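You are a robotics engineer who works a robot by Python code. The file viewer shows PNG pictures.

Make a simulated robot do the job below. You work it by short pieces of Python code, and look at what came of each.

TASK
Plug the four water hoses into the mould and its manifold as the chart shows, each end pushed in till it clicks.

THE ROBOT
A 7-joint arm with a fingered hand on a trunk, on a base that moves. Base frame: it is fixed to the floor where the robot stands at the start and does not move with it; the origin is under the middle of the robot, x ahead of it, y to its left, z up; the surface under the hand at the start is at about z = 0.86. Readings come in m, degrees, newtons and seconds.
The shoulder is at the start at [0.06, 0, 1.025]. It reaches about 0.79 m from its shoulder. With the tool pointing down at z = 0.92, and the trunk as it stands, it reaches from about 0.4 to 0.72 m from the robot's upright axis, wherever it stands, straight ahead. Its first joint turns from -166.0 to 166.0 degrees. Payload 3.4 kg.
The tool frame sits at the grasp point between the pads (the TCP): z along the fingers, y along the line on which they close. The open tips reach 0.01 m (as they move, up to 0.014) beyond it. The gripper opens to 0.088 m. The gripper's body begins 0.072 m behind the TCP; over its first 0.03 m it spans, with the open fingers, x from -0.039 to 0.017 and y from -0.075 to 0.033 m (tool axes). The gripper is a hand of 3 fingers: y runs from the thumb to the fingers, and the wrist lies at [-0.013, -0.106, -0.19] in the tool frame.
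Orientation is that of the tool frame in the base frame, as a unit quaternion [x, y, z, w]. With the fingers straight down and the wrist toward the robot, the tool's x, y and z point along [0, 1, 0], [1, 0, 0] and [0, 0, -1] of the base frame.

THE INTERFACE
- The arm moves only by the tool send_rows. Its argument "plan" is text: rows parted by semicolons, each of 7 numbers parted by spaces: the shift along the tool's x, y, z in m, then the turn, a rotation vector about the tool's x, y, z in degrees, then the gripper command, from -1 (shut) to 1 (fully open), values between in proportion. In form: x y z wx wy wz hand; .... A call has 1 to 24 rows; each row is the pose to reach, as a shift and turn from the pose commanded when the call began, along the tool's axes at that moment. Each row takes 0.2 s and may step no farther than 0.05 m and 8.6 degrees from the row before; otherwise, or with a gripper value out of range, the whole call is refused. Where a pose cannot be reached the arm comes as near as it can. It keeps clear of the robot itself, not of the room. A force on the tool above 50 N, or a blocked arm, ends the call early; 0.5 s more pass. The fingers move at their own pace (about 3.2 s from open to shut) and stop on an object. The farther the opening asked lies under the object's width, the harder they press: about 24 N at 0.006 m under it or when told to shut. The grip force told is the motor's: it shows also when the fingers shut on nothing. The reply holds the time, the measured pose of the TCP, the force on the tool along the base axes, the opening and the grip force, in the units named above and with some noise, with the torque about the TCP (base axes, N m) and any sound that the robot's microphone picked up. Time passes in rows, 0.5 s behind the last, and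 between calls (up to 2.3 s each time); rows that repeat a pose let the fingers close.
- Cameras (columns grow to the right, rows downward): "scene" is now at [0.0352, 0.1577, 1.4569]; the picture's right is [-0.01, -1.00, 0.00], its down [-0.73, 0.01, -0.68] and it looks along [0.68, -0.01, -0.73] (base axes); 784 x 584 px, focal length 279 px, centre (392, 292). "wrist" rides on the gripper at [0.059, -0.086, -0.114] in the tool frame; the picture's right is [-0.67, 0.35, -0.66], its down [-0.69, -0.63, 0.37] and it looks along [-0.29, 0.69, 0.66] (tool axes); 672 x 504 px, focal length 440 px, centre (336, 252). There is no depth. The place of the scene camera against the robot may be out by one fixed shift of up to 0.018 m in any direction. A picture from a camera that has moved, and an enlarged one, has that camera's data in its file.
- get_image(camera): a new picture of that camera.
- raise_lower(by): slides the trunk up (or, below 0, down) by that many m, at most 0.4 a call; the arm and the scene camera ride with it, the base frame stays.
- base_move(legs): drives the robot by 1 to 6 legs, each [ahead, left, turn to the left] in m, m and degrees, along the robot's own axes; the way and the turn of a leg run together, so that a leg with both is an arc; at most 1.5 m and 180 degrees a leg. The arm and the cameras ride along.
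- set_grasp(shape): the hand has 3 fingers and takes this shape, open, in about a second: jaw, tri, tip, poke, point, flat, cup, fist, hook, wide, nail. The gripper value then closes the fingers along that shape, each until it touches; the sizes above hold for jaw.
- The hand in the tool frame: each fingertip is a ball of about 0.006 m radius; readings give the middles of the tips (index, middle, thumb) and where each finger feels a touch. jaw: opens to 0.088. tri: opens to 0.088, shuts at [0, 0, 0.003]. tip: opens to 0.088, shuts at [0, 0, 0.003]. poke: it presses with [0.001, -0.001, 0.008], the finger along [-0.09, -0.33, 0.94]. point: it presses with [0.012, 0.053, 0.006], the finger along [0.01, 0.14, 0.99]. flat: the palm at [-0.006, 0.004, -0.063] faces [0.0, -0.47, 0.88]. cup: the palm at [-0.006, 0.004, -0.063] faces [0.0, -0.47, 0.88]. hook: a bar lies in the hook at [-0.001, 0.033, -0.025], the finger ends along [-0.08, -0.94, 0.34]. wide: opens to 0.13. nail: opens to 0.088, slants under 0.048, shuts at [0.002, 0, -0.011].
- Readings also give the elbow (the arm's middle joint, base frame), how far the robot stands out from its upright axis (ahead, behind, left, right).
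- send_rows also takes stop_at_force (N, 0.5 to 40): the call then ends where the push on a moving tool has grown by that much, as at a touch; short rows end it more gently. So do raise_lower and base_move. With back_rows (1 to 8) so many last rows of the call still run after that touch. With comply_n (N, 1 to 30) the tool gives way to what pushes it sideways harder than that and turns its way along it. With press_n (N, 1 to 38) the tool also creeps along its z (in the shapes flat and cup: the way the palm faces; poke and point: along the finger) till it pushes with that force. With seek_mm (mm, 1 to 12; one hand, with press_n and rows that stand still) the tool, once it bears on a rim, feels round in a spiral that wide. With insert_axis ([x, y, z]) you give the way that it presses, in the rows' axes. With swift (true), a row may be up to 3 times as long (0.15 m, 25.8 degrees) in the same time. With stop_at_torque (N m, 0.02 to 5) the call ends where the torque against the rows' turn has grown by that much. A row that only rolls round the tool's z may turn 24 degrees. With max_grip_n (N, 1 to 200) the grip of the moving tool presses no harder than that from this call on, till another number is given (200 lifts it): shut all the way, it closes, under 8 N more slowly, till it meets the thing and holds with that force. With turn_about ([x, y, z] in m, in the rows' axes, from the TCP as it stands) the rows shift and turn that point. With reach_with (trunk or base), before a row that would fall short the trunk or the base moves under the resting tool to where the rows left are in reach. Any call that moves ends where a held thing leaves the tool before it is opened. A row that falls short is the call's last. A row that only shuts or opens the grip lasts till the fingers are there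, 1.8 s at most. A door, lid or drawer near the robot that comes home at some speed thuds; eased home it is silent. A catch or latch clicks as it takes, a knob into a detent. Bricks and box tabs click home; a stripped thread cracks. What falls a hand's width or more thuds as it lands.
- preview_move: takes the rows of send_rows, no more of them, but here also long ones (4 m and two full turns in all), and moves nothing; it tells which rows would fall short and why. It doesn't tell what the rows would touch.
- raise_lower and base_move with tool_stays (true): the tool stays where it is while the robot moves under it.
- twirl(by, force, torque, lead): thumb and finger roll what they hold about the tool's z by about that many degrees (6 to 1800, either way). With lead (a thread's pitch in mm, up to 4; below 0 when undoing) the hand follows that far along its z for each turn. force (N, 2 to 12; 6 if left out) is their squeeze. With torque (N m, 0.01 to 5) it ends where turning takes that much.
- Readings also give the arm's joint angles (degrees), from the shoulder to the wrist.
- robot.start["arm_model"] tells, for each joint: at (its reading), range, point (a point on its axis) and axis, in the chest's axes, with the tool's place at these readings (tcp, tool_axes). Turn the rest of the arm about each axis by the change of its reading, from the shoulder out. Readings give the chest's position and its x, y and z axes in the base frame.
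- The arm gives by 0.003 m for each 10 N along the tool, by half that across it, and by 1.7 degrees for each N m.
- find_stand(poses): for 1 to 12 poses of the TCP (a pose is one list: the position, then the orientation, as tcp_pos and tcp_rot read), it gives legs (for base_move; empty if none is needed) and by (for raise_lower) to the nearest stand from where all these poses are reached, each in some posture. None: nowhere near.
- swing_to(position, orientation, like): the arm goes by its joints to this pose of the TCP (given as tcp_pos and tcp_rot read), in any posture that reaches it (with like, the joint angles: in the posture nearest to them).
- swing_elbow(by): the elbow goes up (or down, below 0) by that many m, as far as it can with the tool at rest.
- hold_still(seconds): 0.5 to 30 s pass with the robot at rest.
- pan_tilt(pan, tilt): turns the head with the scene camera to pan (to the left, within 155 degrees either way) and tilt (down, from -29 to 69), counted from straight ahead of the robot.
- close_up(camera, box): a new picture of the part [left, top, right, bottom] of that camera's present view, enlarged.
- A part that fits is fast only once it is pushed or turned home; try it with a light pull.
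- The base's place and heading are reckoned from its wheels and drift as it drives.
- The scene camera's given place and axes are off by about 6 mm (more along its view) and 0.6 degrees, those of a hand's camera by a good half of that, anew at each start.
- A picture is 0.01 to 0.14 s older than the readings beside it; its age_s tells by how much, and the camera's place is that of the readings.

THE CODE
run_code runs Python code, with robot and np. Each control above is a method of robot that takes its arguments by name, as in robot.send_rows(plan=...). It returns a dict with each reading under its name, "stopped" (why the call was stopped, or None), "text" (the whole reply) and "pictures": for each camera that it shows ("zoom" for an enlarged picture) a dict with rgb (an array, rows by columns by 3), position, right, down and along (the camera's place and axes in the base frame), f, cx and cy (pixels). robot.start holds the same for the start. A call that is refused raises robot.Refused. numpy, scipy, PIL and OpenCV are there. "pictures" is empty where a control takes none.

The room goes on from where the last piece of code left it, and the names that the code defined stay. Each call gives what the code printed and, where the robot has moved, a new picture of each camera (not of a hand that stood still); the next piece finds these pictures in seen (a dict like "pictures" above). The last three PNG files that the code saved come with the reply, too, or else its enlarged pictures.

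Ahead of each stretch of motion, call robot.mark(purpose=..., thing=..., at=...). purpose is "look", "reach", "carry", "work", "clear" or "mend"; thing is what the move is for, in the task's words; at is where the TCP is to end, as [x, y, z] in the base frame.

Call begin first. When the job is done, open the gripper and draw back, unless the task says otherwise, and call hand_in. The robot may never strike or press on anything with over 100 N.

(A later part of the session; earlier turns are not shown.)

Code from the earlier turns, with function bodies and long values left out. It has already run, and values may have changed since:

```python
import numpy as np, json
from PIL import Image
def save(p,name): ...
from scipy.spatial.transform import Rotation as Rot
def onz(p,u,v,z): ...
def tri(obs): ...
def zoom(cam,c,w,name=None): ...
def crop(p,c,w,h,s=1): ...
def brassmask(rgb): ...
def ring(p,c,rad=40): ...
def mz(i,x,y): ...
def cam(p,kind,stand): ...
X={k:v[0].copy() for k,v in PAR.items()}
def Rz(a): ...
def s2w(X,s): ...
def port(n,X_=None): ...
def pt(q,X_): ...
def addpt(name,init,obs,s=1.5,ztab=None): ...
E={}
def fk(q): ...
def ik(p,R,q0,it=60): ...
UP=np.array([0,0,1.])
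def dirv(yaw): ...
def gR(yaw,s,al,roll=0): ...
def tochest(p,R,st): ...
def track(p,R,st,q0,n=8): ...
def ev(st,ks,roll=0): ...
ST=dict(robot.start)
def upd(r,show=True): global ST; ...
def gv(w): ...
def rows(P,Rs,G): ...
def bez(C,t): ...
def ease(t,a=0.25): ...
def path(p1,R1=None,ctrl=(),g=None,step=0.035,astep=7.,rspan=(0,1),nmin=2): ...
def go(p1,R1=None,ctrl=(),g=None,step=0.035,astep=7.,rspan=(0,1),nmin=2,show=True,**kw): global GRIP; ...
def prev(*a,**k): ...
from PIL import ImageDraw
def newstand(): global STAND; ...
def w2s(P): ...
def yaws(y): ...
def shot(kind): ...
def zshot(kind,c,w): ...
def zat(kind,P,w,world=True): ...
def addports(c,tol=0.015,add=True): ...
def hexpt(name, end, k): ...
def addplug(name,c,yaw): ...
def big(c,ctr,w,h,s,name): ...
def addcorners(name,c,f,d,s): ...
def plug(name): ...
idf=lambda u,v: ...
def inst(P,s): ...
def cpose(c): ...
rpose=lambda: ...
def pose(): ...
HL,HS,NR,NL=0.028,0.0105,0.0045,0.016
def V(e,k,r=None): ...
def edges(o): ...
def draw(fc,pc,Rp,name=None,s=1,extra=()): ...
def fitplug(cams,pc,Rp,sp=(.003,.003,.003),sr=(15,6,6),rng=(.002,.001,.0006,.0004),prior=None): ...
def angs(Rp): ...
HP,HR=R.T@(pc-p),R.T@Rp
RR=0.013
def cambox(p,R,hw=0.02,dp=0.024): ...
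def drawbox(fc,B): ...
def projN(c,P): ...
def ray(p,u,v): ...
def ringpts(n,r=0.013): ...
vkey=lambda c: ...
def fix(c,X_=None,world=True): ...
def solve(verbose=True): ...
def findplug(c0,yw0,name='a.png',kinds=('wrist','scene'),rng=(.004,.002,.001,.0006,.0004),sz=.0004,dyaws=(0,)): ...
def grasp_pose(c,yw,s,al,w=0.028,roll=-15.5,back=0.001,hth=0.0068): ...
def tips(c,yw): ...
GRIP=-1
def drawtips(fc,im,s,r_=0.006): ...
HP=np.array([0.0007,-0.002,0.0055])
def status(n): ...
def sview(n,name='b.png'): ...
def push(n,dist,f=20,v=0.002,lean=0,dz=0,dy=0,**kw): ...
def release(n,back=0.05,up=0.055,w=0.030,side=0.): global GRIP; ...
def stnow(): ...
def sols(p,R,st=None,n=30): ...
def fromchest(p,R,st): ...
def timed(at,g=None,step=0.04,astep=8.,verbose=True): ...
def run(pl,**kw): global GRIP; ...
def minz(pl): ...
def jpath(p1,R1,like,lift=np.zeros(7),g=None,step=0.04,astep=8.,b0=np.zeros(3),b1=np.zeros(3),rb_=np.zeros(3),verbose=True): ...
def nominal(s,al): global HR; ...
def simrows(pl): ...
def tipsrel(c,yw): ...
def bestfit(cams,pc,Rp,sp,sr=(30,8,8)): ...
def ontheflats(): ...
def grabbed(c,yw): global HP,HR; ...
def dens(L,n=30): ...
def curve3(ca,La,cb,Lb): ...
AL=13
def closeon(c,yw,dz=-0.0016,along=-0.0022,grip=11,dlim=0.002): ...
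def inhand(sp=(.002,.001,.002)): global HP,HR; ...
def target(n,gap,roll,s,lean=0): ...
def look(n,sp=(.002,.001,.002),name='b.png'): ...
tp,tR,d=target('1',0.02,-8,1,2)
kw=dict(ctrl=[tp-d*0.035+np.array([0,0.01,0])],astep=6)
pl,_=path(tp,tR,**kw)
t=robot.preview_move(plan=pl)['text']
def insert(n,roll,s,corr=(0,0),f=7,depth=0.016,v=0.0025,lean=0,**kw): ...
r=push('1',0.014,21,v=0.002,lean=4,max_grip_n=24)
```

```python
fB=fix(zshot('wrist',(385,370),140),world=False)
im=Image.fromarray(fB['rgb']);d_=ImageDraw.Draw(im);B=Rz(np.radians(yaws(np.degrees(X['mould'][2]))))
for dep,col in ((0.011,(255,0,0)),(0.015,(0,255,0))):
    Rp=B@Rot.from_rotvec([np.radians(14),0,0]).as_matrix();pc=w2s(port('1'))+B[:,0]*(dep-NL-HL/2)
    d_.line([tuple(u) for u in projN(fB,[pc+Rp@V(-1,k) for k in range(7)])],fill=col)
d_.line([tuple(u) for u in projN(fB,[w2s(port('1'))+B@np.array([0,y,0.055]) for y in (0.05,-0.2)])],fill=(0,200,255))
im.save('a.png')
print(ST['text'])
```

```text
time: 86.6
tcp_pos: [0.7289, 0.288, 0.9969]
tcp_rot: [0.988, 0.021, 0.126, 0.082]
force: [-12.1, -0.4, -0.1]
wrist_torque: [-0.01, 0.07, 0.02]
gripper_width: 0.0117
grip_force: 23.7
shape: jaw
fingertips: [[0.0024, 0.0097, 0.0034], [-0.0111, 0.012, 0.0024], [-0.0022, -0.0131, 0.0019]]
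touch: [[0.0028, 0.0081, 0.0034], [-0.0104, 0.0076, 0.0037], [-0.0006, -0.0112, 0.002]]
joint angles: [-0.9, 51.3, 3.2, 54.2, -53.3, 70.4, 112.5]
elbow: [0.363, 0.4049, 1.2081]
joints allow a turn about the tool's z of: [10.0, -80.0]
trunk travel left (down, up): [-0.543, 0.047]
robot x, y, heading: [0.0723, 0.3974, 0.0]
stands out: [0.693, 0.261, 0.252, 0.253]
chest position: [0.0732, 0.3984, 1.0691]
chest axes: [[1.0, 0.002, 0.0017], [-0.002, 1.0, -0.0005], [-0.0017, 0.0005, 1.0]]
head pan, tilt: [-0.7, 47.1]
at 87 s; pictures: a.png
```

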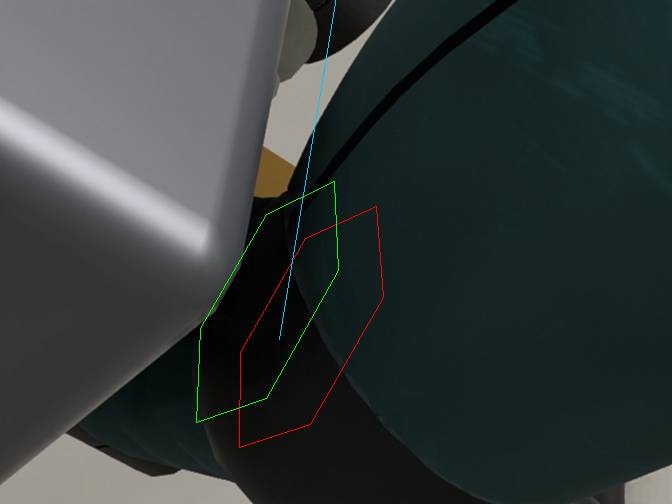

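```python
p,R=pose();d=dirv(yaws(np.degrees(X['mould'][2])))
P=[p-d*0.003,p-d*0.005,p-d*0.005,p-d*0.005,p-d*0.012-UP*0.001,p-d*0.022-UP*0.002,p-d*0.028-UP*0.002]
robot.mark(purpose='work',thing='hose end into port 1',at=list(map(float,P[-1])))
r=run(rows(P,[R]*7,[gv(0.023)]*7));status('1')
def seated(n,dep=0.011,ro=14,kind='wrist',name='a.png'):
    B=Rz(np.radians(yaws(np.degrees(X['mould'][2]))));pc=w2s(port(n))+B[:,0]*(dep-NL-HL/2)
    fB=fix(zat(kind,pc,200 if kind=='wrist' else 130,False),world=False);best=None
    for dx in (0,-0.003,0.003):
        o=bestfit([fB],pc+B[:,0]*dx,B@Rot.from_rotvec([np.radians(ro),0,0]).as_matrix(),(.004,.0015,.0015),(30,4,4))
        if best is None or o[2]>best[2]: best=o
    pc,Rp,ni,nt=best;print('depth,left,up mm',(B.T@(pc+Rp[:,0]*(NL+HL/2)-w2s(port(n)))*1000).round(1),angs(Rp),ni,nt)
    draw(fB,pc,Rp,name);return pc,Rp
pc,Rp=seated('1');p,R=pose();HP,HR=R.T@(pc-p),R.T@Rp;ontheflats()
```

```text
time: 88.6
tcp_pos: [0.7057, 0.2868, 0.9936]
tcp_rot: [0.988, 0.021, 0.128, 0.081]
force: [-0.7, 0.7, 0.1]
wrist_torque: [-0.03, -0.03, -0.03]
gripper_width: 0.024
grip_force: 0.0
fingertips: [[0.0055, 0.018, 0.0029], [-0.0106, 0.0161, 0.0027], [-0.0009, -0.0189, 0.0029]]
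joint angles: [-1.0, 43.8, 2.2, 67.3, -54.2, 66.3, 117.3]
joints allow a turn about the tool's z of: [30.0, -80.0]
robot x, y, heading: [0.0723, 0.3974, 0.0]
chest position: [0.0757, 0.3988, 1.0699]
heard: snap
--
tcp [0.707  0.2876 0.9923] tip - port (ahead,left,up) mm [0.8 0.1 1.6]
depth,left,up mm [16.1  0.8  0.7] [ 4.96  1.4  19.5 ] 116 121
tips (along, up the flat, out, flat) [(-10.0, 0.8, 20.2, 150.0), (-25.6, -2.5, 17.3, 150.0), (-14.0, -0.1, 17.0, 330.0)]
at 89 s; pictures: scene, wrist, a.png
```

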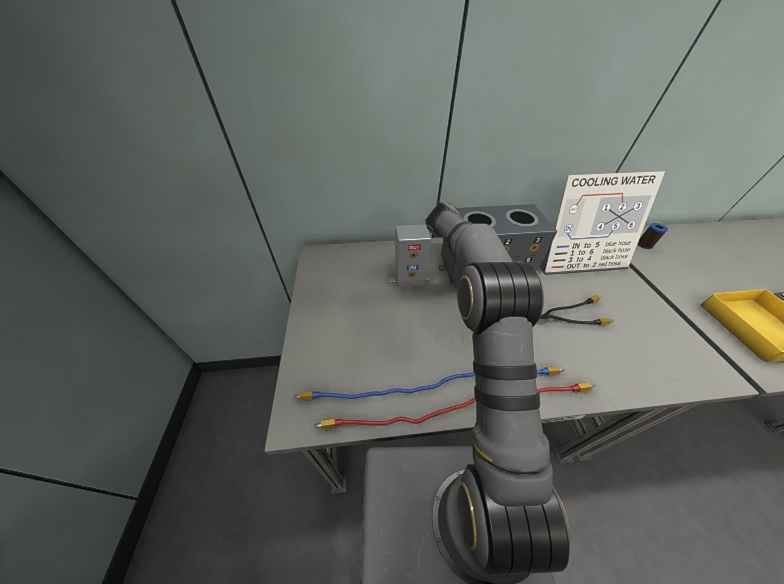

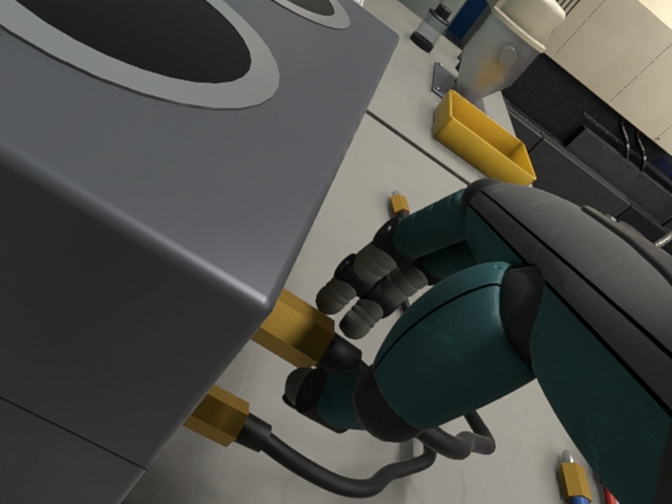

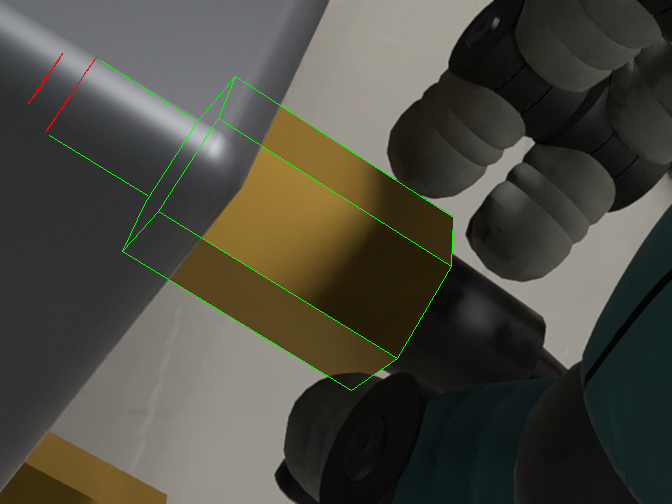

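```python
p,R=pose()
P=[p+d*0.006,p+d*0.012,p+d*0.012,p+d*0.012,p+d*0.012]
robot.mark(purpose='work',thing='light pull on the hose end in port 1',at=list(map(float,P[-1])))
r=run(rows(P,[R]*5,[GRIP,GRIP,-1,-1,-1]),max_grip_n=18)
p,R=pose();HP,HR=R.T@(pc-p),R.T@Rp
r=push('1',-0.005,5,v=0.002)
```

```text
time: 90.7
tcp_pos: [0.7176, 0.2877, 0.9932]
tcp_rot: [0.988, 0.021, 0.127, 0.081]
force: [0.8, -0.8, 0.3]
mean force: [0.34, -0.53, -0.08]
wrist_torque: [-0.04, 0.01, 0.05]
gripper_width: 0.0138
grip_force: 17.3
fingertips: [[0.0052, 0.0109, 0.0027], [-0.0093, 0.0121, 0.003], [-0.0002, -0.0143, 0.0015]]
touch: [[0.0046, 0.0085, 0.003], [-0.0101, 0.0094, 0.003], [-0.0002, -0.0101, 0.0019]]
joint angles: [-1.1, 47.2, 2.3, 61.7, -53.7, 67.7, 115.4]
joints allow a turn about the tool's z of: [20.0, -80.0]
robot x, y, heading: [0.0723, 0.3974, 0.0]
chest position: [0.0758, 0.3988, 1.0699]
--
time: 92.0
tcp_pos: [0.7167, 0.2888, 0.9918]
tcp_rot: [0.988, 0.022, 0.128, 0.082]
force: [2.5, -0.4, 0.3]
wrist_torque: [-0.04, -0.01, 0.04]
gripper_width: 0.0137
grip_force: 17.8
fingertips: [[0.0052, 0.0109, 0.0027], [-0.0093, 0.0121, 0.003], [0.0016, -0.0146, 0.0019]]
touch: [[0.005, 0.008, 0.0027], [-0.0099, 0.0091, 0.0036], [0.0008, -0.0098, 0.0023]]
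joint angles: [-1.2, 46.8, 2.2, 62.4, -53.7, 67.5, 115.6]
joints allow a turn about the tool's z of: [20.0, -80.0]
robot x, y, heading: [0.0723, 0.3974, 0.0]
chest position: [0.0762, 0.3987, 1.0699]
stopped in row 3: the force on the tool changed by as much as was asked; the commanded pose now lies on the row's line, as far along as the tool got
--
tcp [0.7172 0.2894 0.9926] tip - port (ahead,left,up) mm [15.2  2.   2. ]
at 92 s; pictures: scene, wrist
```

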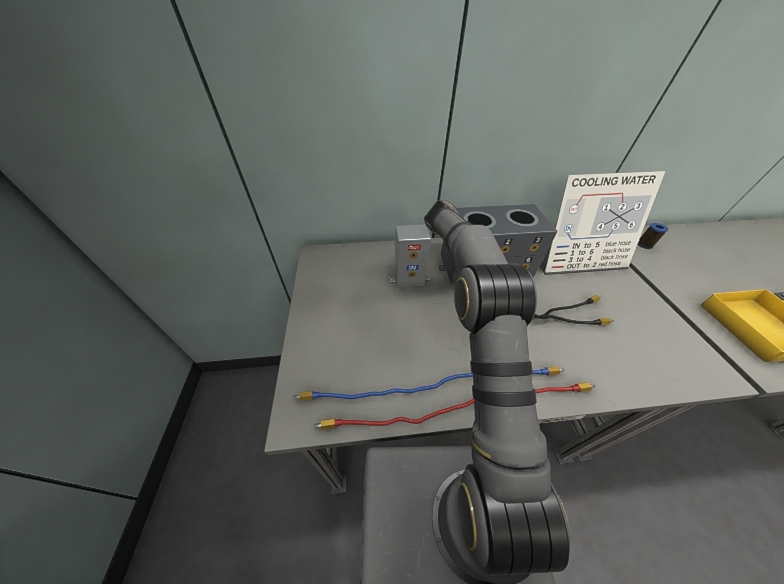

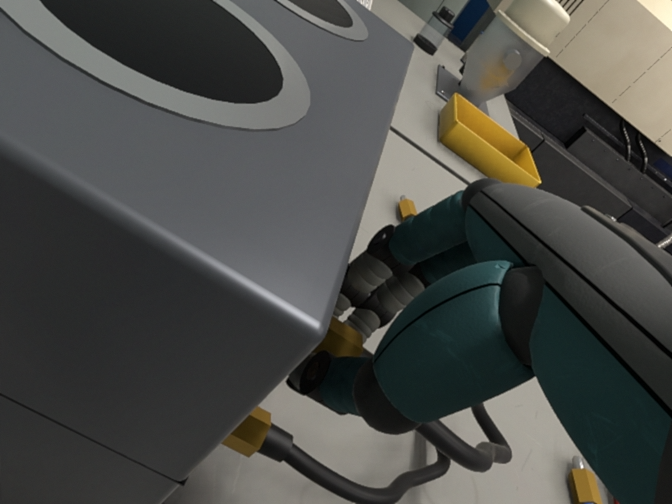

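```python
c,yw,ro=findplug(*E['bL'],kinds=('scene',))
tg,Rg=grasp_pose(c,yw,1,AL,w=0.026,roll=-14.5,hth=0.0072);hov=tg+UP*0.02
sols(tg,Rg,n=16)
p,R=pose()
kw=dict(ctrl=[p+UP*0.05-d*0.02,p+UP*0.03-d*0.1+np.array([0,0.15,0]),hov+UP*0.1+np.array([0.05,0,0])],rspan=(0.15,0.95),astep=8,step=0.045)
pl,_=path(hov,Rg,**kw);t=robot.preview_move(plan=pl)['text'];print(pl.count(';')+1,t);simrows(pl)
```

```text
scene [0.3663 0.7296 0.8685] yaw,pitch,roll [95.55  0.59  3.73] 124 185
wrist [ 0.1478  0.2601 -0.0467] d 0.278
[-85.    22.   -14.   136.    72.   -38.    -8.     0.23]
[-41.    25.    31.   136.    68.   -53.   -15.     0.22]
[-143.     63.    -72.    136.    119.      8.    -24.      0.11]
[-138.     53.    -68.    136.   -147.      4.   -124.      0.15]
[ -17.    37.    55.   136.  -118.    66.   157.     0.2]
24 every row is in reach
fingertips at the last pose, as now bent (base frame): [[0.376, 0.735, 0.895], [0.379, 0.72, 0.892], [0.352, 0.728, 0.889]]
model: q [ -41.   20.   31.  137. -108.   50.  161.] err 0.0 lowest elbow z 1.224
at 92 s; pictures: scene, wrist, a.png
```

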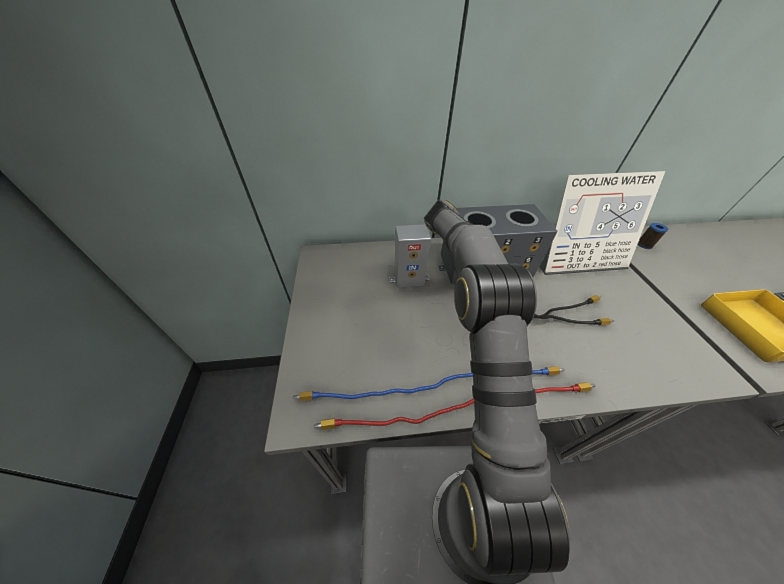

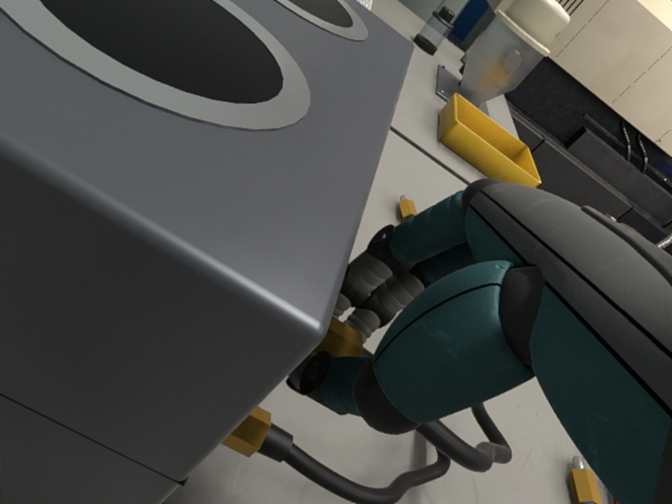

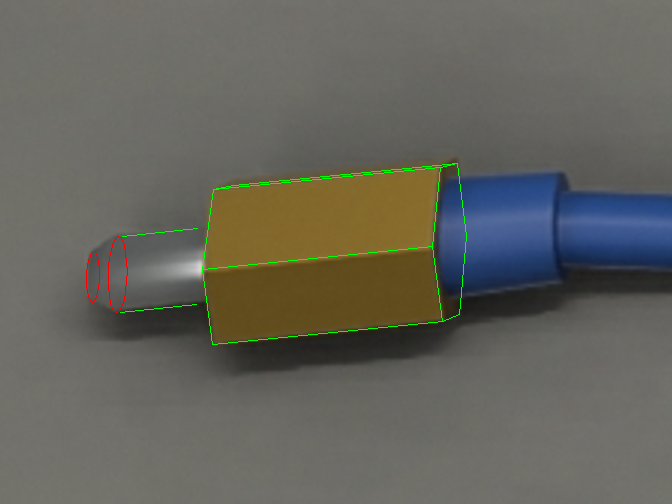

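```python
def release(n,back=0.04,up=0.04,w=0.026,side=0.):
    p,R=pose();d=dirv(yaws(np.degrees(X['mould'][2])));u=-R[:,2]-d*(-R[:,2]@d);u/=np.linalg.norm(u);e=p-d*back+u*up+np.cross(UP,d)*side
    robot.mark(purpose='clear',thing='hose end in port '+n,at=list(map(float,e)))
    T=[ease((i+1)/3) for i in range(3)]
    P=[p]*3+[bez([p,p-d*0.006+u*up*0.7,e],t) for t in T]
    return run(rows(P,[R]*len(P),[gv(w)]*len(P)))
r=release('1')
pc,Rp=seated('1',0.016,19,name='c.png')
p,R=pose()
kw=dict(ctrl=[p-d*0.08+np.array([0,0.1,0]),hov+UP*0.11+np.array([0.05,0,0])],rspan=(0.05,0.95),astep=8,step=0.045)
pl,_=path(hov,Rg,**kw);t=robot.preview_move(plan=pl)['text'];print(pl.count(';')+1,t);simrows(pl)
if t.startswith('every'):
    robot.mark(purpose='reach',thing='left end of the blue hose',at=list(map(float,tg)))
    r=run(pl)
    c,yw2,ro=findplug(c,yw,sz=.001,kinds=('wrist',));tips(c,yw);print(hov,pose()[0])
    cS=zshot('scene',(520,310),260);save(cS,'b.png')
```

```text
time: 94.6
tcp_pos: [0.6752, 0.2908, 1.0333]
tcp_rot: [0.988, 0.021, 0.128, 0.081]
force: [0.2, 0.1, 0.5]
wrist_torque: [0.0, -0.02, 0.0]
gripper_width: 0.0264
grip_force: 0.0
fingertips: [[0.0062, 0.0191, 0.003], [-0.009, 0.0193, 0.0039], [0.0, -0.0198, 0.0016]]
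joint angles: [-1.7, 34.0, 1.8, 75.8, -53.2, 67.4, 116.4]
joints allow a turn about the tool's z of: [40.0, -70.0]
robot x, y, heading: [0.0723, 0.3974, 0.0]
chest position: [0.0756, 0.3988, 1.0699]
--
depth,left,up mm [15.3  0.5  0.7] [ 4.58  1.28 19.89] 144 144
22 every row is in reach
fingertips at the last pose, as now bent (base frame): [[0.382, 0.738, 0.899], [0.384, 0.723, 0.894], [0.345, 0.728, 0.888]]
model: q [ -41.   20.   31.  137. -108.   50.  161.] err 0.0 lowest elbow z 1.267
time: 99.6
tcp_pos: [0.3627, 0.7304, 0.8961]
tcp_rot: [0.651, 0.739, 0.17, 0.001]
force: [-0.1, 0.2, -0.6]
wrist_torque: [-0.03, 0.01, 0.03]
gripper_width: 0.0264
grip_force: 0.1
fingertips: [[0.0062, 0.0191, 0.003], [-0.009, 0.0193, 0.0039], [0.0, -0.0198, 0.0016]]
joint angles: [-41.6, 19.2, 30.6, 137.3, -107.6, 49.2, 160.9]
joints allow a turn about the tool's z of: [170.0, -40.0]
robot x, y, heading: [0.0723, 0.3974, 0.0]
chest position: [0.0753, 0.3994, 1.0697]
--
wrist [0.3651 0.7299 0.8687] yaw,pitch,roll [95.45  0.05 -0.03] 112 113
tips rel. plug mm [array([  7.8, -16.7,  28.8]), array([ -6.8, -18. ,  24.6]), array([ 1.4, 20.9, 18.9])]
[0.3657 0.7286 0.8934] [0.3628 0.7307 0.8941]
at 100 s; pictures: scene, wrist, c.png, a.png, b.png
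```

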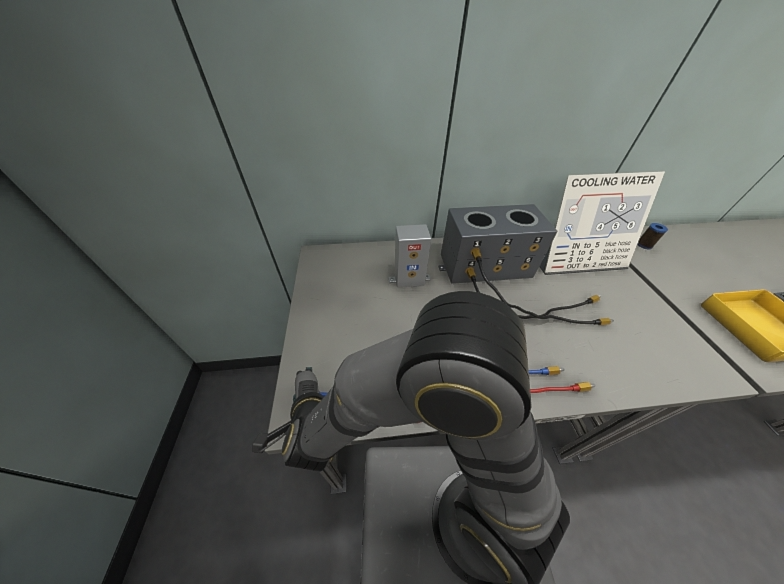

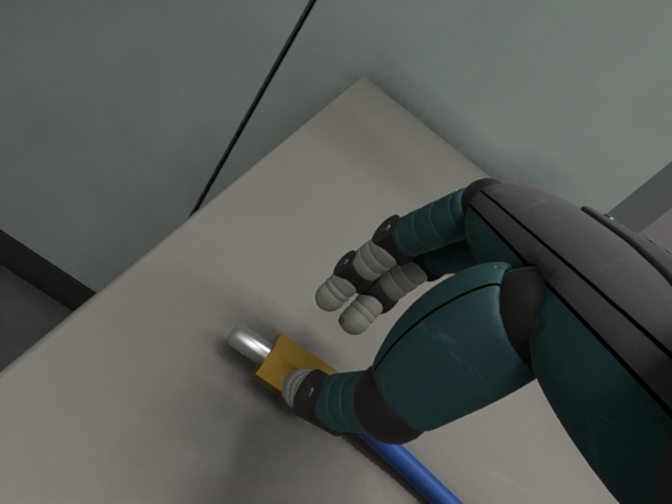

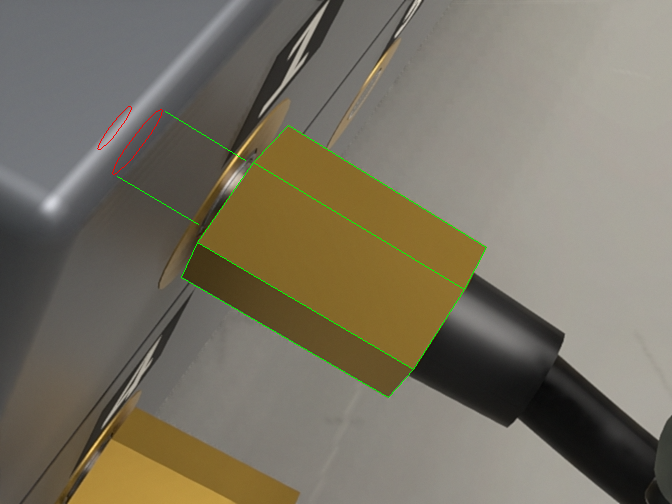

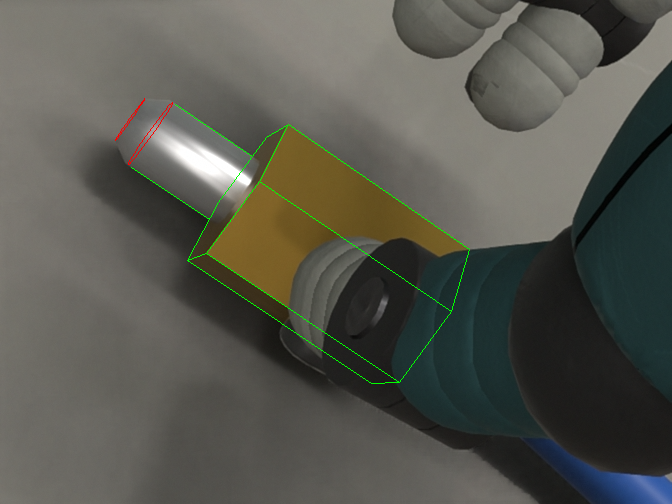

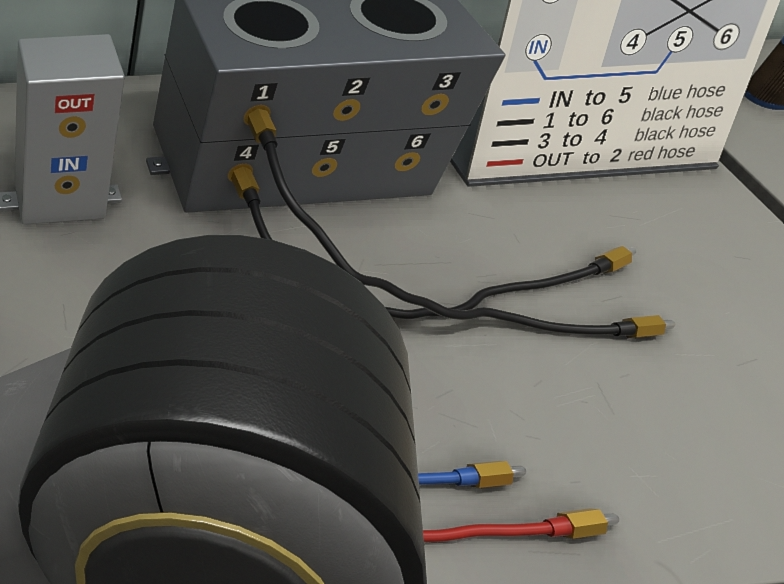

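```python
def descend(c,yw,s,roll=-14.5,back=0.0015):
    tg,Rg=grasp_pose(c,yw,s,AL,w=0.026,roll=roll,back=back,hth=0.0072);p,R=pose()
    h=p[2]-tg[2];P=[p*0.4+tg*0.6+UP*h*0.3,tg+UP*h*0.4,tg+UP*0.004,tg+UP*0.002,tg+UP*0.0003,tg-UP*0.0012,tg-UP*0.0027]
    r=run(rows(P,[Rg]*len(P),[GRIP]*len(P)),stop_at_force=2);print(tg,pose()[0])
    c,yw2,ro=findplug(c,yw,sz=.001,kinds=('wrist',),name='b.png');tips(c,yw)
    T=tipsrel(c,yw);ok=T[2][2]<-0.0012 and abs(yw2-yw)<5 and ('touch' in r or r['stopped'] is not None)
    return c,ok
c,ok=descend(c,yw,1)
if ok: r=closeon(c,yw,along=-0.0027)
```

```text
time: 101.7
tcp_pos: [0.3652, 0.7274, 0.8766]
tcp_rot: [0.651, 0.74, 0.17, 0.0]
force: [-0.4, -0.3, 1.5]
wrist_torque: [0.01, 0.0, 0.02]
gripper_width: 0.0245
grip_force: 0.0
fingertips: [[0.0062, 0.0191, 0.003], [-0.009, 0.0193, 0.0039], [0.0, -0.0193, 0.0026]]
touch: [-, -, [-0.0054, -0.0211, 0.0102]]
joint angles: [-41.9, 23.8, 29.5, 137.2, -112.4, 51.5, 165.2]
joints allow a turn about the tool's z of: [180.0, -40.0]
robot x, y, heading: [0.0723, 0.3974, 0.0]
chest position: [0.0753, 0.3993, 1.0697]
stopped in row 7: the force on the tool changed by as much as was asked; the commanded pose now lies on the row's line, as far along as the tool got
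--
[0.3645 0.7283 0.8734] [0.3644 0.7283 0.8749]
wrist [0.3654 0.7306 0.8693] yaw,pitch,roll [95.62  0.06  0.07] 141 147
tips rel. plug mm [array([  4.6, -17.7,   9. ]), array([-10. , -19. ,   4.8]), array([-1.6, 19.2, -1.7])]
line 0.0026 dz,dl,da [-0.0016 -0.0005 -0.    ]
time: 103.1
tcp_pos: [0.3651, 0.7273, 0.8733]
tcp_rot: [0.651, 0.739, 0.171, 0.0]
force: [0.8, -0.5, 2.2]
mean force: [-0.27, -0.24, 3.03]
wrist_torque: [0.01, -0.04, 0.0]
gripper_width: 0.0132
grip_force: 10.8
fingertips: [[0.0059, 0.0127, 0.0029], [-0.0086, 0.0143, 0.0026], [0.0001, -0.0125, 0.0033]]
touch: [[0.0052, 0.0089, 0.0037], [-0.0089, 0.0101, 0.0042], [0.0005, -0.0088, 0.0019]]
joint angles: [-42.0, 24.4, 29.4, 137.0, -112.9, 51.9, 165.6]
joints allow a turn about the tool's z of: [180.0, -40.0]
robot x, y, heading: [0.0723, 0.3974, 0.0]
chest position: [0.0753, 0.3993, 1.0698]
--
[0.3672 0.7311 0.8691] [95.1   0.08  4.69] 138 141
in hand [ 0.0007 -0.0003  0.0038] [0.9729 0.0092 0.2312]
tips (along, up the flat, out, flat) [(5.0, -0.3, 13.1, 150.0), (-9.2, -3.6, 14.3, 150.0), (-0.8, 2.6, 11.9, 330.0)]
at 103 s; pictures: scene, wrist, b.png, a.png
```

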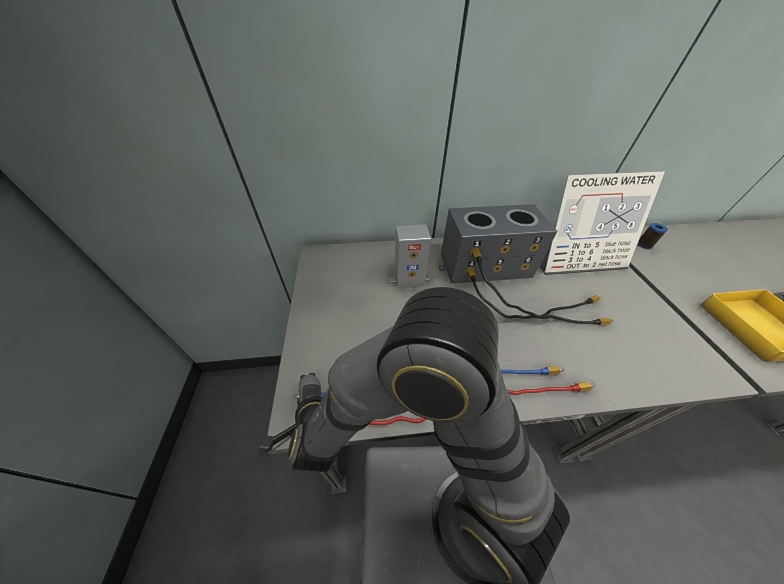

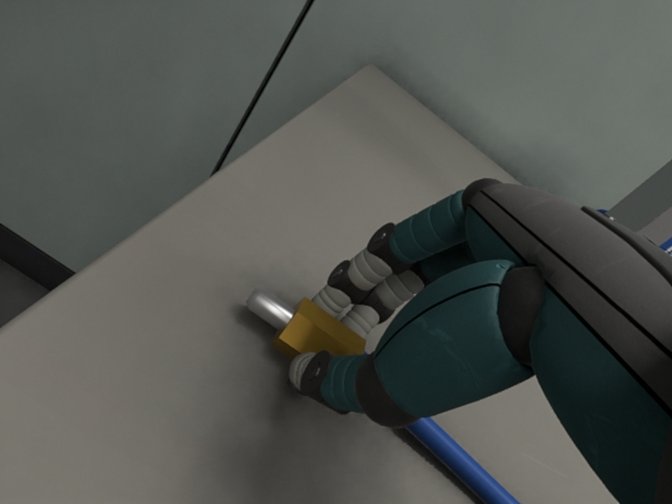

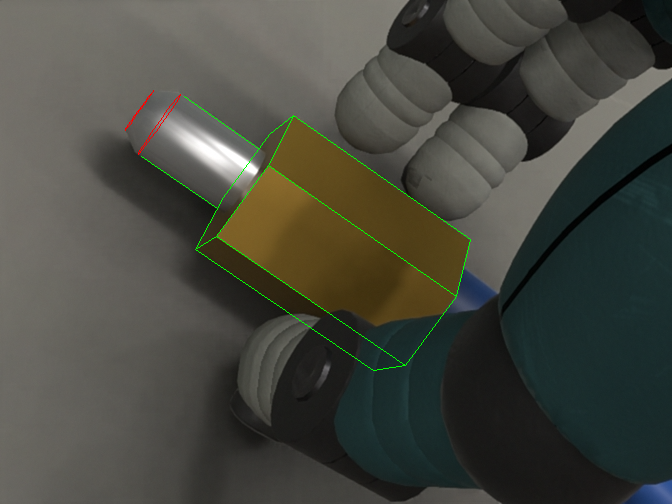

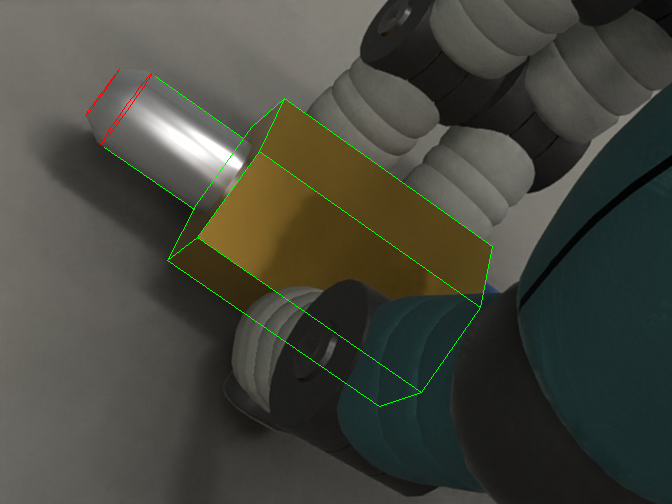

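```python
nominal(1,10);p,R=pose()
tp,tR,d=target('IN',0.02,-10,1,2)
kw=dict(ctrl=[p+UP*0.07+d*0.01,np.array([0.58,0.70,0.93]),np.array([0.62,0.54,0.925]),tp-d*0.03],rspan=(0.12,0.85),astep=8,step=0.03)
pl,_=path(tp,tR,**kw);t=robot.preview_move(plan=pl)['text'];print(pl.count(';')+1,t);simrows(pl)
if t.startswith('every'):
    robot.mark(purpose='carry',thing='blue hose end to IN',at=list(map(float,tp)))
    r=run(pl,max_grip_n=15);look('IN')
```

```text
24 every row is in reach
fingertips at the last pose, as now bent (base frame): [[0.672, 0.449, 0.918], [0.658, 0.446, 0.916], [0.665, 0.474, 0.913]]
model: q [-16.  51.  11.  70. -59.  77. 135.] err 0.0 lowest elbow z 1.207
time: 108.3
tcp_pos: [0.6661, 0.4618, 0.9174]
tcp_rot: [0.989, 0.052, 0.105, 0.087]
force: [0.7, 0.3, -1.3]
wrist_torque: [0.04, -0.01, 0.0]
gripper_width: 0.0131
grip_force: 10.3
fingertips: [[0.0046, 0.0133, 0.0033], [-0.0107, 0.0132, 0.0035], [-0.0016, -0.0133, 0.0036]]
touch: [[0.0034, 0.0091, 0.0034], [-0.0107, 0.0095, 0.0037], [-0.0004, -0.0092, 0.0019]]
joint angles: [-17.1, 50.8, 8.8, 70.4, -57.5, 76.8, 134.7]
joints allow a turn about the tool's z of: [40.0, -220.0]
robot x, y, heading: [0.0723, 0.3974, 0.0]
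chest position: [0.0762, 0.3989, 1.0695]
--
tcp [0.6656 0.4617 0.9161] in hand [-0.0005 -0.0005  0.0044] [0.9844 0.0031 0.1761] yaw,pitch,roll [ 5.06  1.4  10.77] inl 110 118
tips (along, up the flat, out, flat) [(4.8, -0.1, 13.9, 150.0), (-10.2, -3.0, 13.4, 150.0), (-1.3, 2.5, 12.5, 330.0)]
port yaw 5.46
tcp [0.6656 0.4617 0.9161] tip - port (ahead,left,up) mm [-23.1  -3.3  -2.2]
at 108 s; pictures: scene, wrist, a.png, b.png
```

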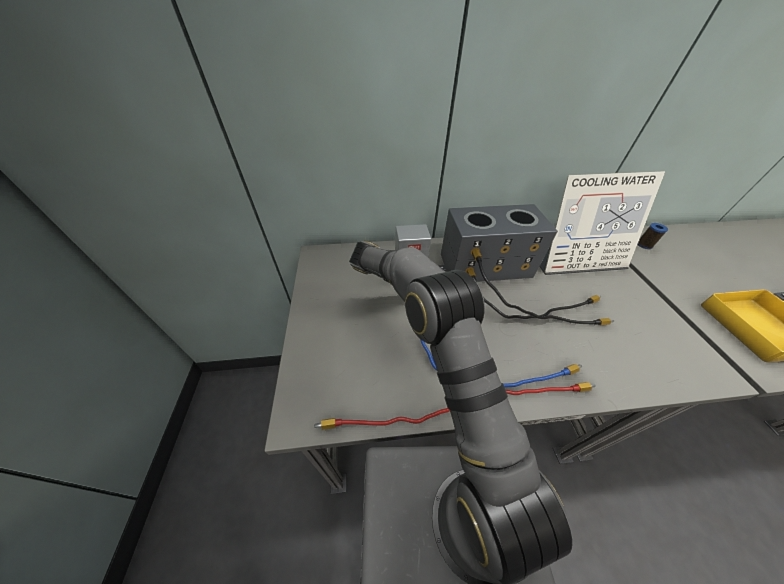

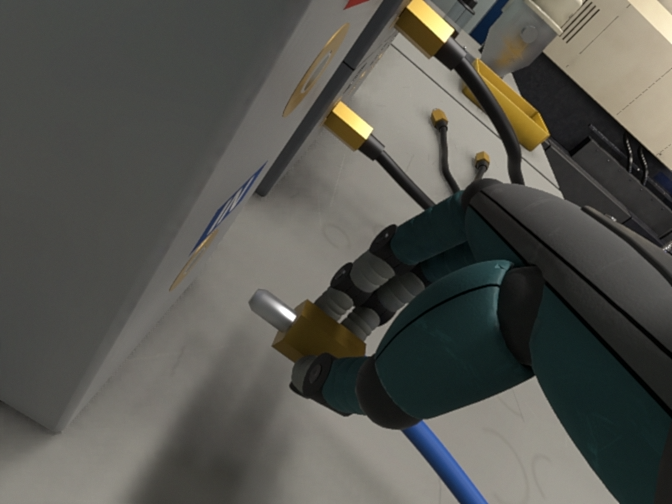

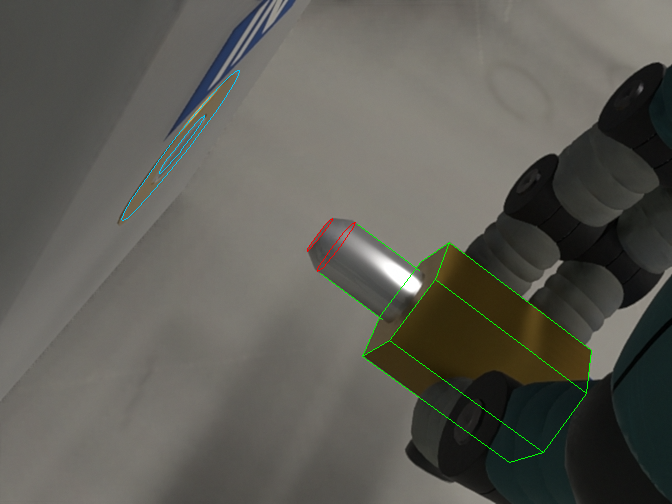

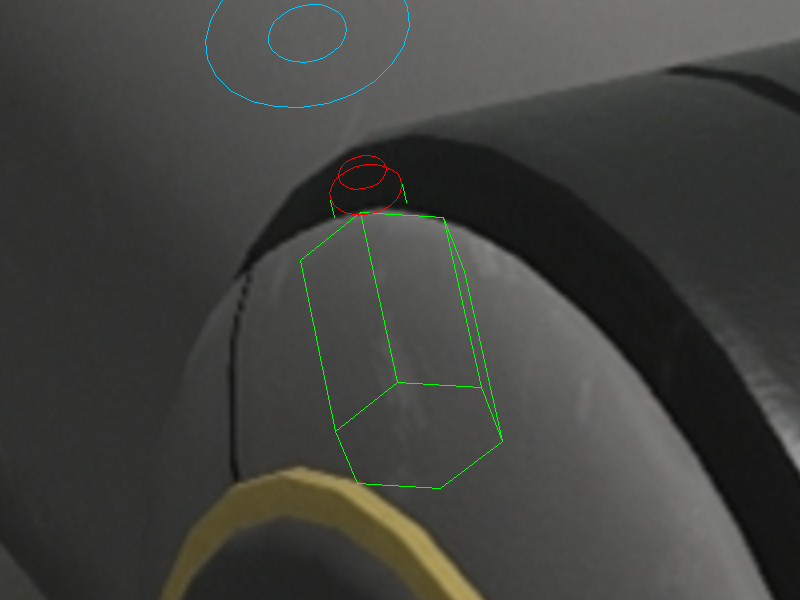

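```python
r,e=insert('IN',-10,1,corr=(0.0002,-0.0003),lean=2,max_grip_n=17)
if e[0]>0.008:
    r=push('IN',0.013,21,v=0.002,lean=1,max_grip_n=200)
```

```text
time: 111.5
tcp_pos: [0.6987, 0.4683, 0.9184]
tcp_rot: [0.989, 0.054, 0.11, 0.078]
force: [-2.2, 1.2, 0.6]
wrist_torque: [0.0, -0.02, 0.0]
gripper_width: 0.0132
grip_force: 17.0
fingertips: [[0.005, 0.0117, 0.0025], [-0.0092, 0.0137, 0.0027], [-0.0015, -0.0125, 0.0019]]
touch: [[0.0041, 0.0089, 0.0026], [-0.0085, 0.01, 0.0035], [-0.0012, -0.0089, 0.003]]
joint angles: [-17.3, 58.5, 8.5, 55.8, -56.6, 79.0, 128.5]
joints allow a turn about the tool's z of: [20.0, -190.0]
robot x, y, heading: [0.0723, 0.3974, 0.0]
chest position: [0.0759, 0.3989, 1.0696]
stopped in row 12: the force on the tool changed by as much as was asked; the commanded pose now lies on the row's line, as far along as the tool got
--
tcp [0.6998 0.4674 0.9185] tip - port (ahead,left,up) mm [11.5 -0.7  0.5]
time: 113.4
tcp_pos: [0.7083, 0.4679, 0.92]
tcp_rot: [0.989, 0.052, 0.114, 0.081]
force: [-13.1, -2.1, 2.4]
wrist_torque: [-0.01, 0.05, -0.06]
gripper_width: 0.0118
grip_force: 24.3
fingertips: [[0.0047, 0.0124, 0.003], [-0.0104, 0.0127, 0.0035], [-0.004, -0.0124, 0.002]]
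touch: [[0.0043, 0.0084, 0.0031], [-0.0097, 0.0094, 0.0027], [-0.0038, -0.0091, 0.0012]]
joint angles: [-17.7, 61.9, 8.1, 49.8, -56.6, 80.4, 126.7]
joints allow a turn about the tool's z of: [10.0, -190.0]
robot x, y, heading: [0.0723, 0.3973, 0.0]
chest position: [0.0749, 0.3983, 1.0697]
heard: snap
--
tcp [0.7084 0.4686 0.9205] tip - port (ahead,left,up) mm [20.2 -0.4  2.8]
at 113 s; pictures: scene, wrist
```

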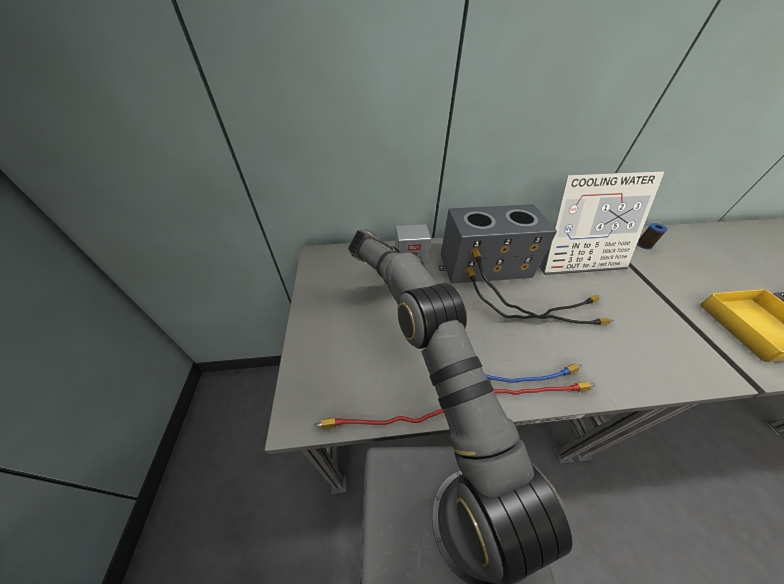

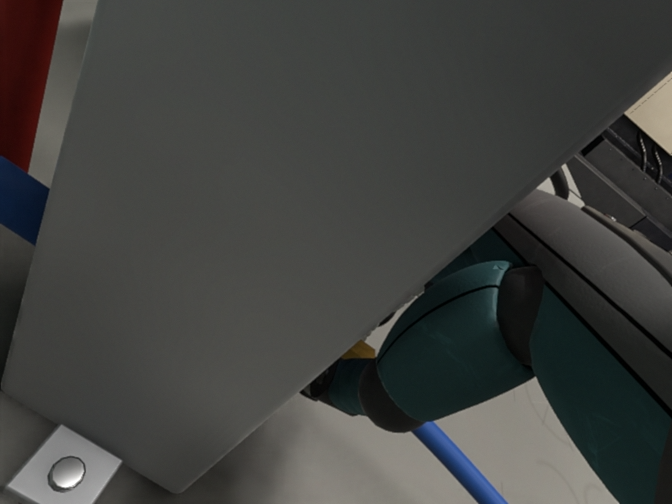

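```python
r=push('IN',-0.009,19,v=0.003,dz=-0.0005)
if r['force'][0]>2.0 and status('IN')[0]>0.013:
    r=release('IN',back=0.06,up=0.045)
    pc,Rp=seated('IN',0.016,12,name='c.png')
    c,yw,ro=findplug(*E['rL'],kinds=('scene',))
    tg,Rg=grasp_pose(c,yw,1,AL,w=0.026,roll=-14.5,hth=0.0072);hov=tg+UP*0.02
    L7=lambda p,R:list(map(float,np.r_[p,Rot.from_matrix(R).as_quat()]))
    tp,tR,d=target('OUT',-0.024,5,1,3)
    print(robot.find_stand(poses=[L7(tg,Rg),L7(hov+UP*0.03,Rg),L7(tp,tR)])['text'])
    print(robot.find_stand(poses=[L7(tg,Rg),L7(hov+UP*0.03,Rg)])['text'])
    for st in [(0.083,0.34,0,1.07),(0.083,0.345,0,1.11)]:
        sols(tg,Rg,st,10);sols(tg+UP*0.04,Rg,st,0);sols(tp,tR,st,6)
```

```text
time: 114.6
tcp_pos: [0.7054, 0.4694, 0.9188]
tcp_rot: [0.988, 0.055, 0.118, 0.08]
force: [3.2, 0.6, 1.4]
wrist_torque: [-0.02, 0.01, 0.13]
gripper_width: 0.0117
grip_force: 24.2
fingertips: [[0.0047, 0.0124, 0.003], [-0.0087, 0.012, 0.0025], [-0.0003, -0.014, 0.0022]]
touch: [[0.0039, 0.0094, 0.0033], [-0.0089, 0.0097, 0.0028], [0.0001, -0.0105, 0.002]]
joint angles: [-17.7, 59.4, 8.0, 54.2, -56.8, 78.8, 128.5]
joints allow a turn about the tool's z of: [20.0, -190.0]
robot x, y, heading: [0.0725, 0.3974, 0.0]
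chest position: [0.0757, 0.3985, 1.07]
--
tcp [0.7066 0.4691 0.9185] tip - port (ahead,left,up) mm [18.5  0.4  1. ]
tcp [0.7066 0.4691 0.9185] tip - port (ahead,left,up) mm [18.5  0.4  1. ]
time: 117.3
tcp_pos: [0.6438, 0.4696, 0.9634]
tcp_rot: [0.988, 0.054, 0.117, 0.08]
force: [-0.3, -0.8, -0.3]
wrist_torque: [0.02, 0.0, 0.02]
gripper_width: 0.0249
grip_force: 0.2
fingertips: [[0.0052, 0.0182, 0.0046], [-0.0089, 0.0183, 0.0028], [-0.0002, -0.0196, 0.0031]]
joint angles: [-18.8, 41.0, 8.3, 77.9, -55.2, 77.6, 134.7]
joints allow a turn about the tool's z of: [60.0, -240.0]
robot x, y, heading: [0.0723, 0.3974, 0.0]
chest position: [0.0752, 0.3982, 1.0699]
--
depth,left,up mm [17.7  0.6  0.5] [ 5.63  1.69 16.06] 165 189
scene [0.3051 0.6717 0.8685] yaw,pitch,roll [97.61  0.33 -0.16] 171 185
legs: [[0.225, -0.075, 0.0], [0.0, 0.0, 30.0]]
by: -0.2
legs: [[0.0, -0.075, 0.0]]
by: 0.0
wrist [ 0.0819  0.256  -0.0468] d 0.261
[-61.    22.    25.   140.    77.   -55.   -11.     0.23]
wrist [ 0.0819  0.256  -0.0068] d 0.257
wrist [0.5643 0.2117 0.113 ] d 0.558
[-31.    57.   -22.    42.   164.   -80.   -69.     0.11]
[-45.    71.   -75.    42.    35.    83.    95.     0.08]
wrist [ 0.0819  0.251  -0.0868] d 0.267
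[-61.   32.   24.  139.   69.  -59.   -2.    0.2]
[-30.    47.    52.   139.    60.   -79.   -12.     0.16]
wrist [ 0.0819  0.251  -0.0468] d 0.256
wrist [0.5643 0.2067 0.073 ] d 0.55
[-32.    58.   -22.    48.   164.   -74.   -67.     0.11]
[-48.    74.   -74.    48.    36.    77.    95.     0.06]
at 117 s; pictures: scene, wrist, c.png, a.png
```

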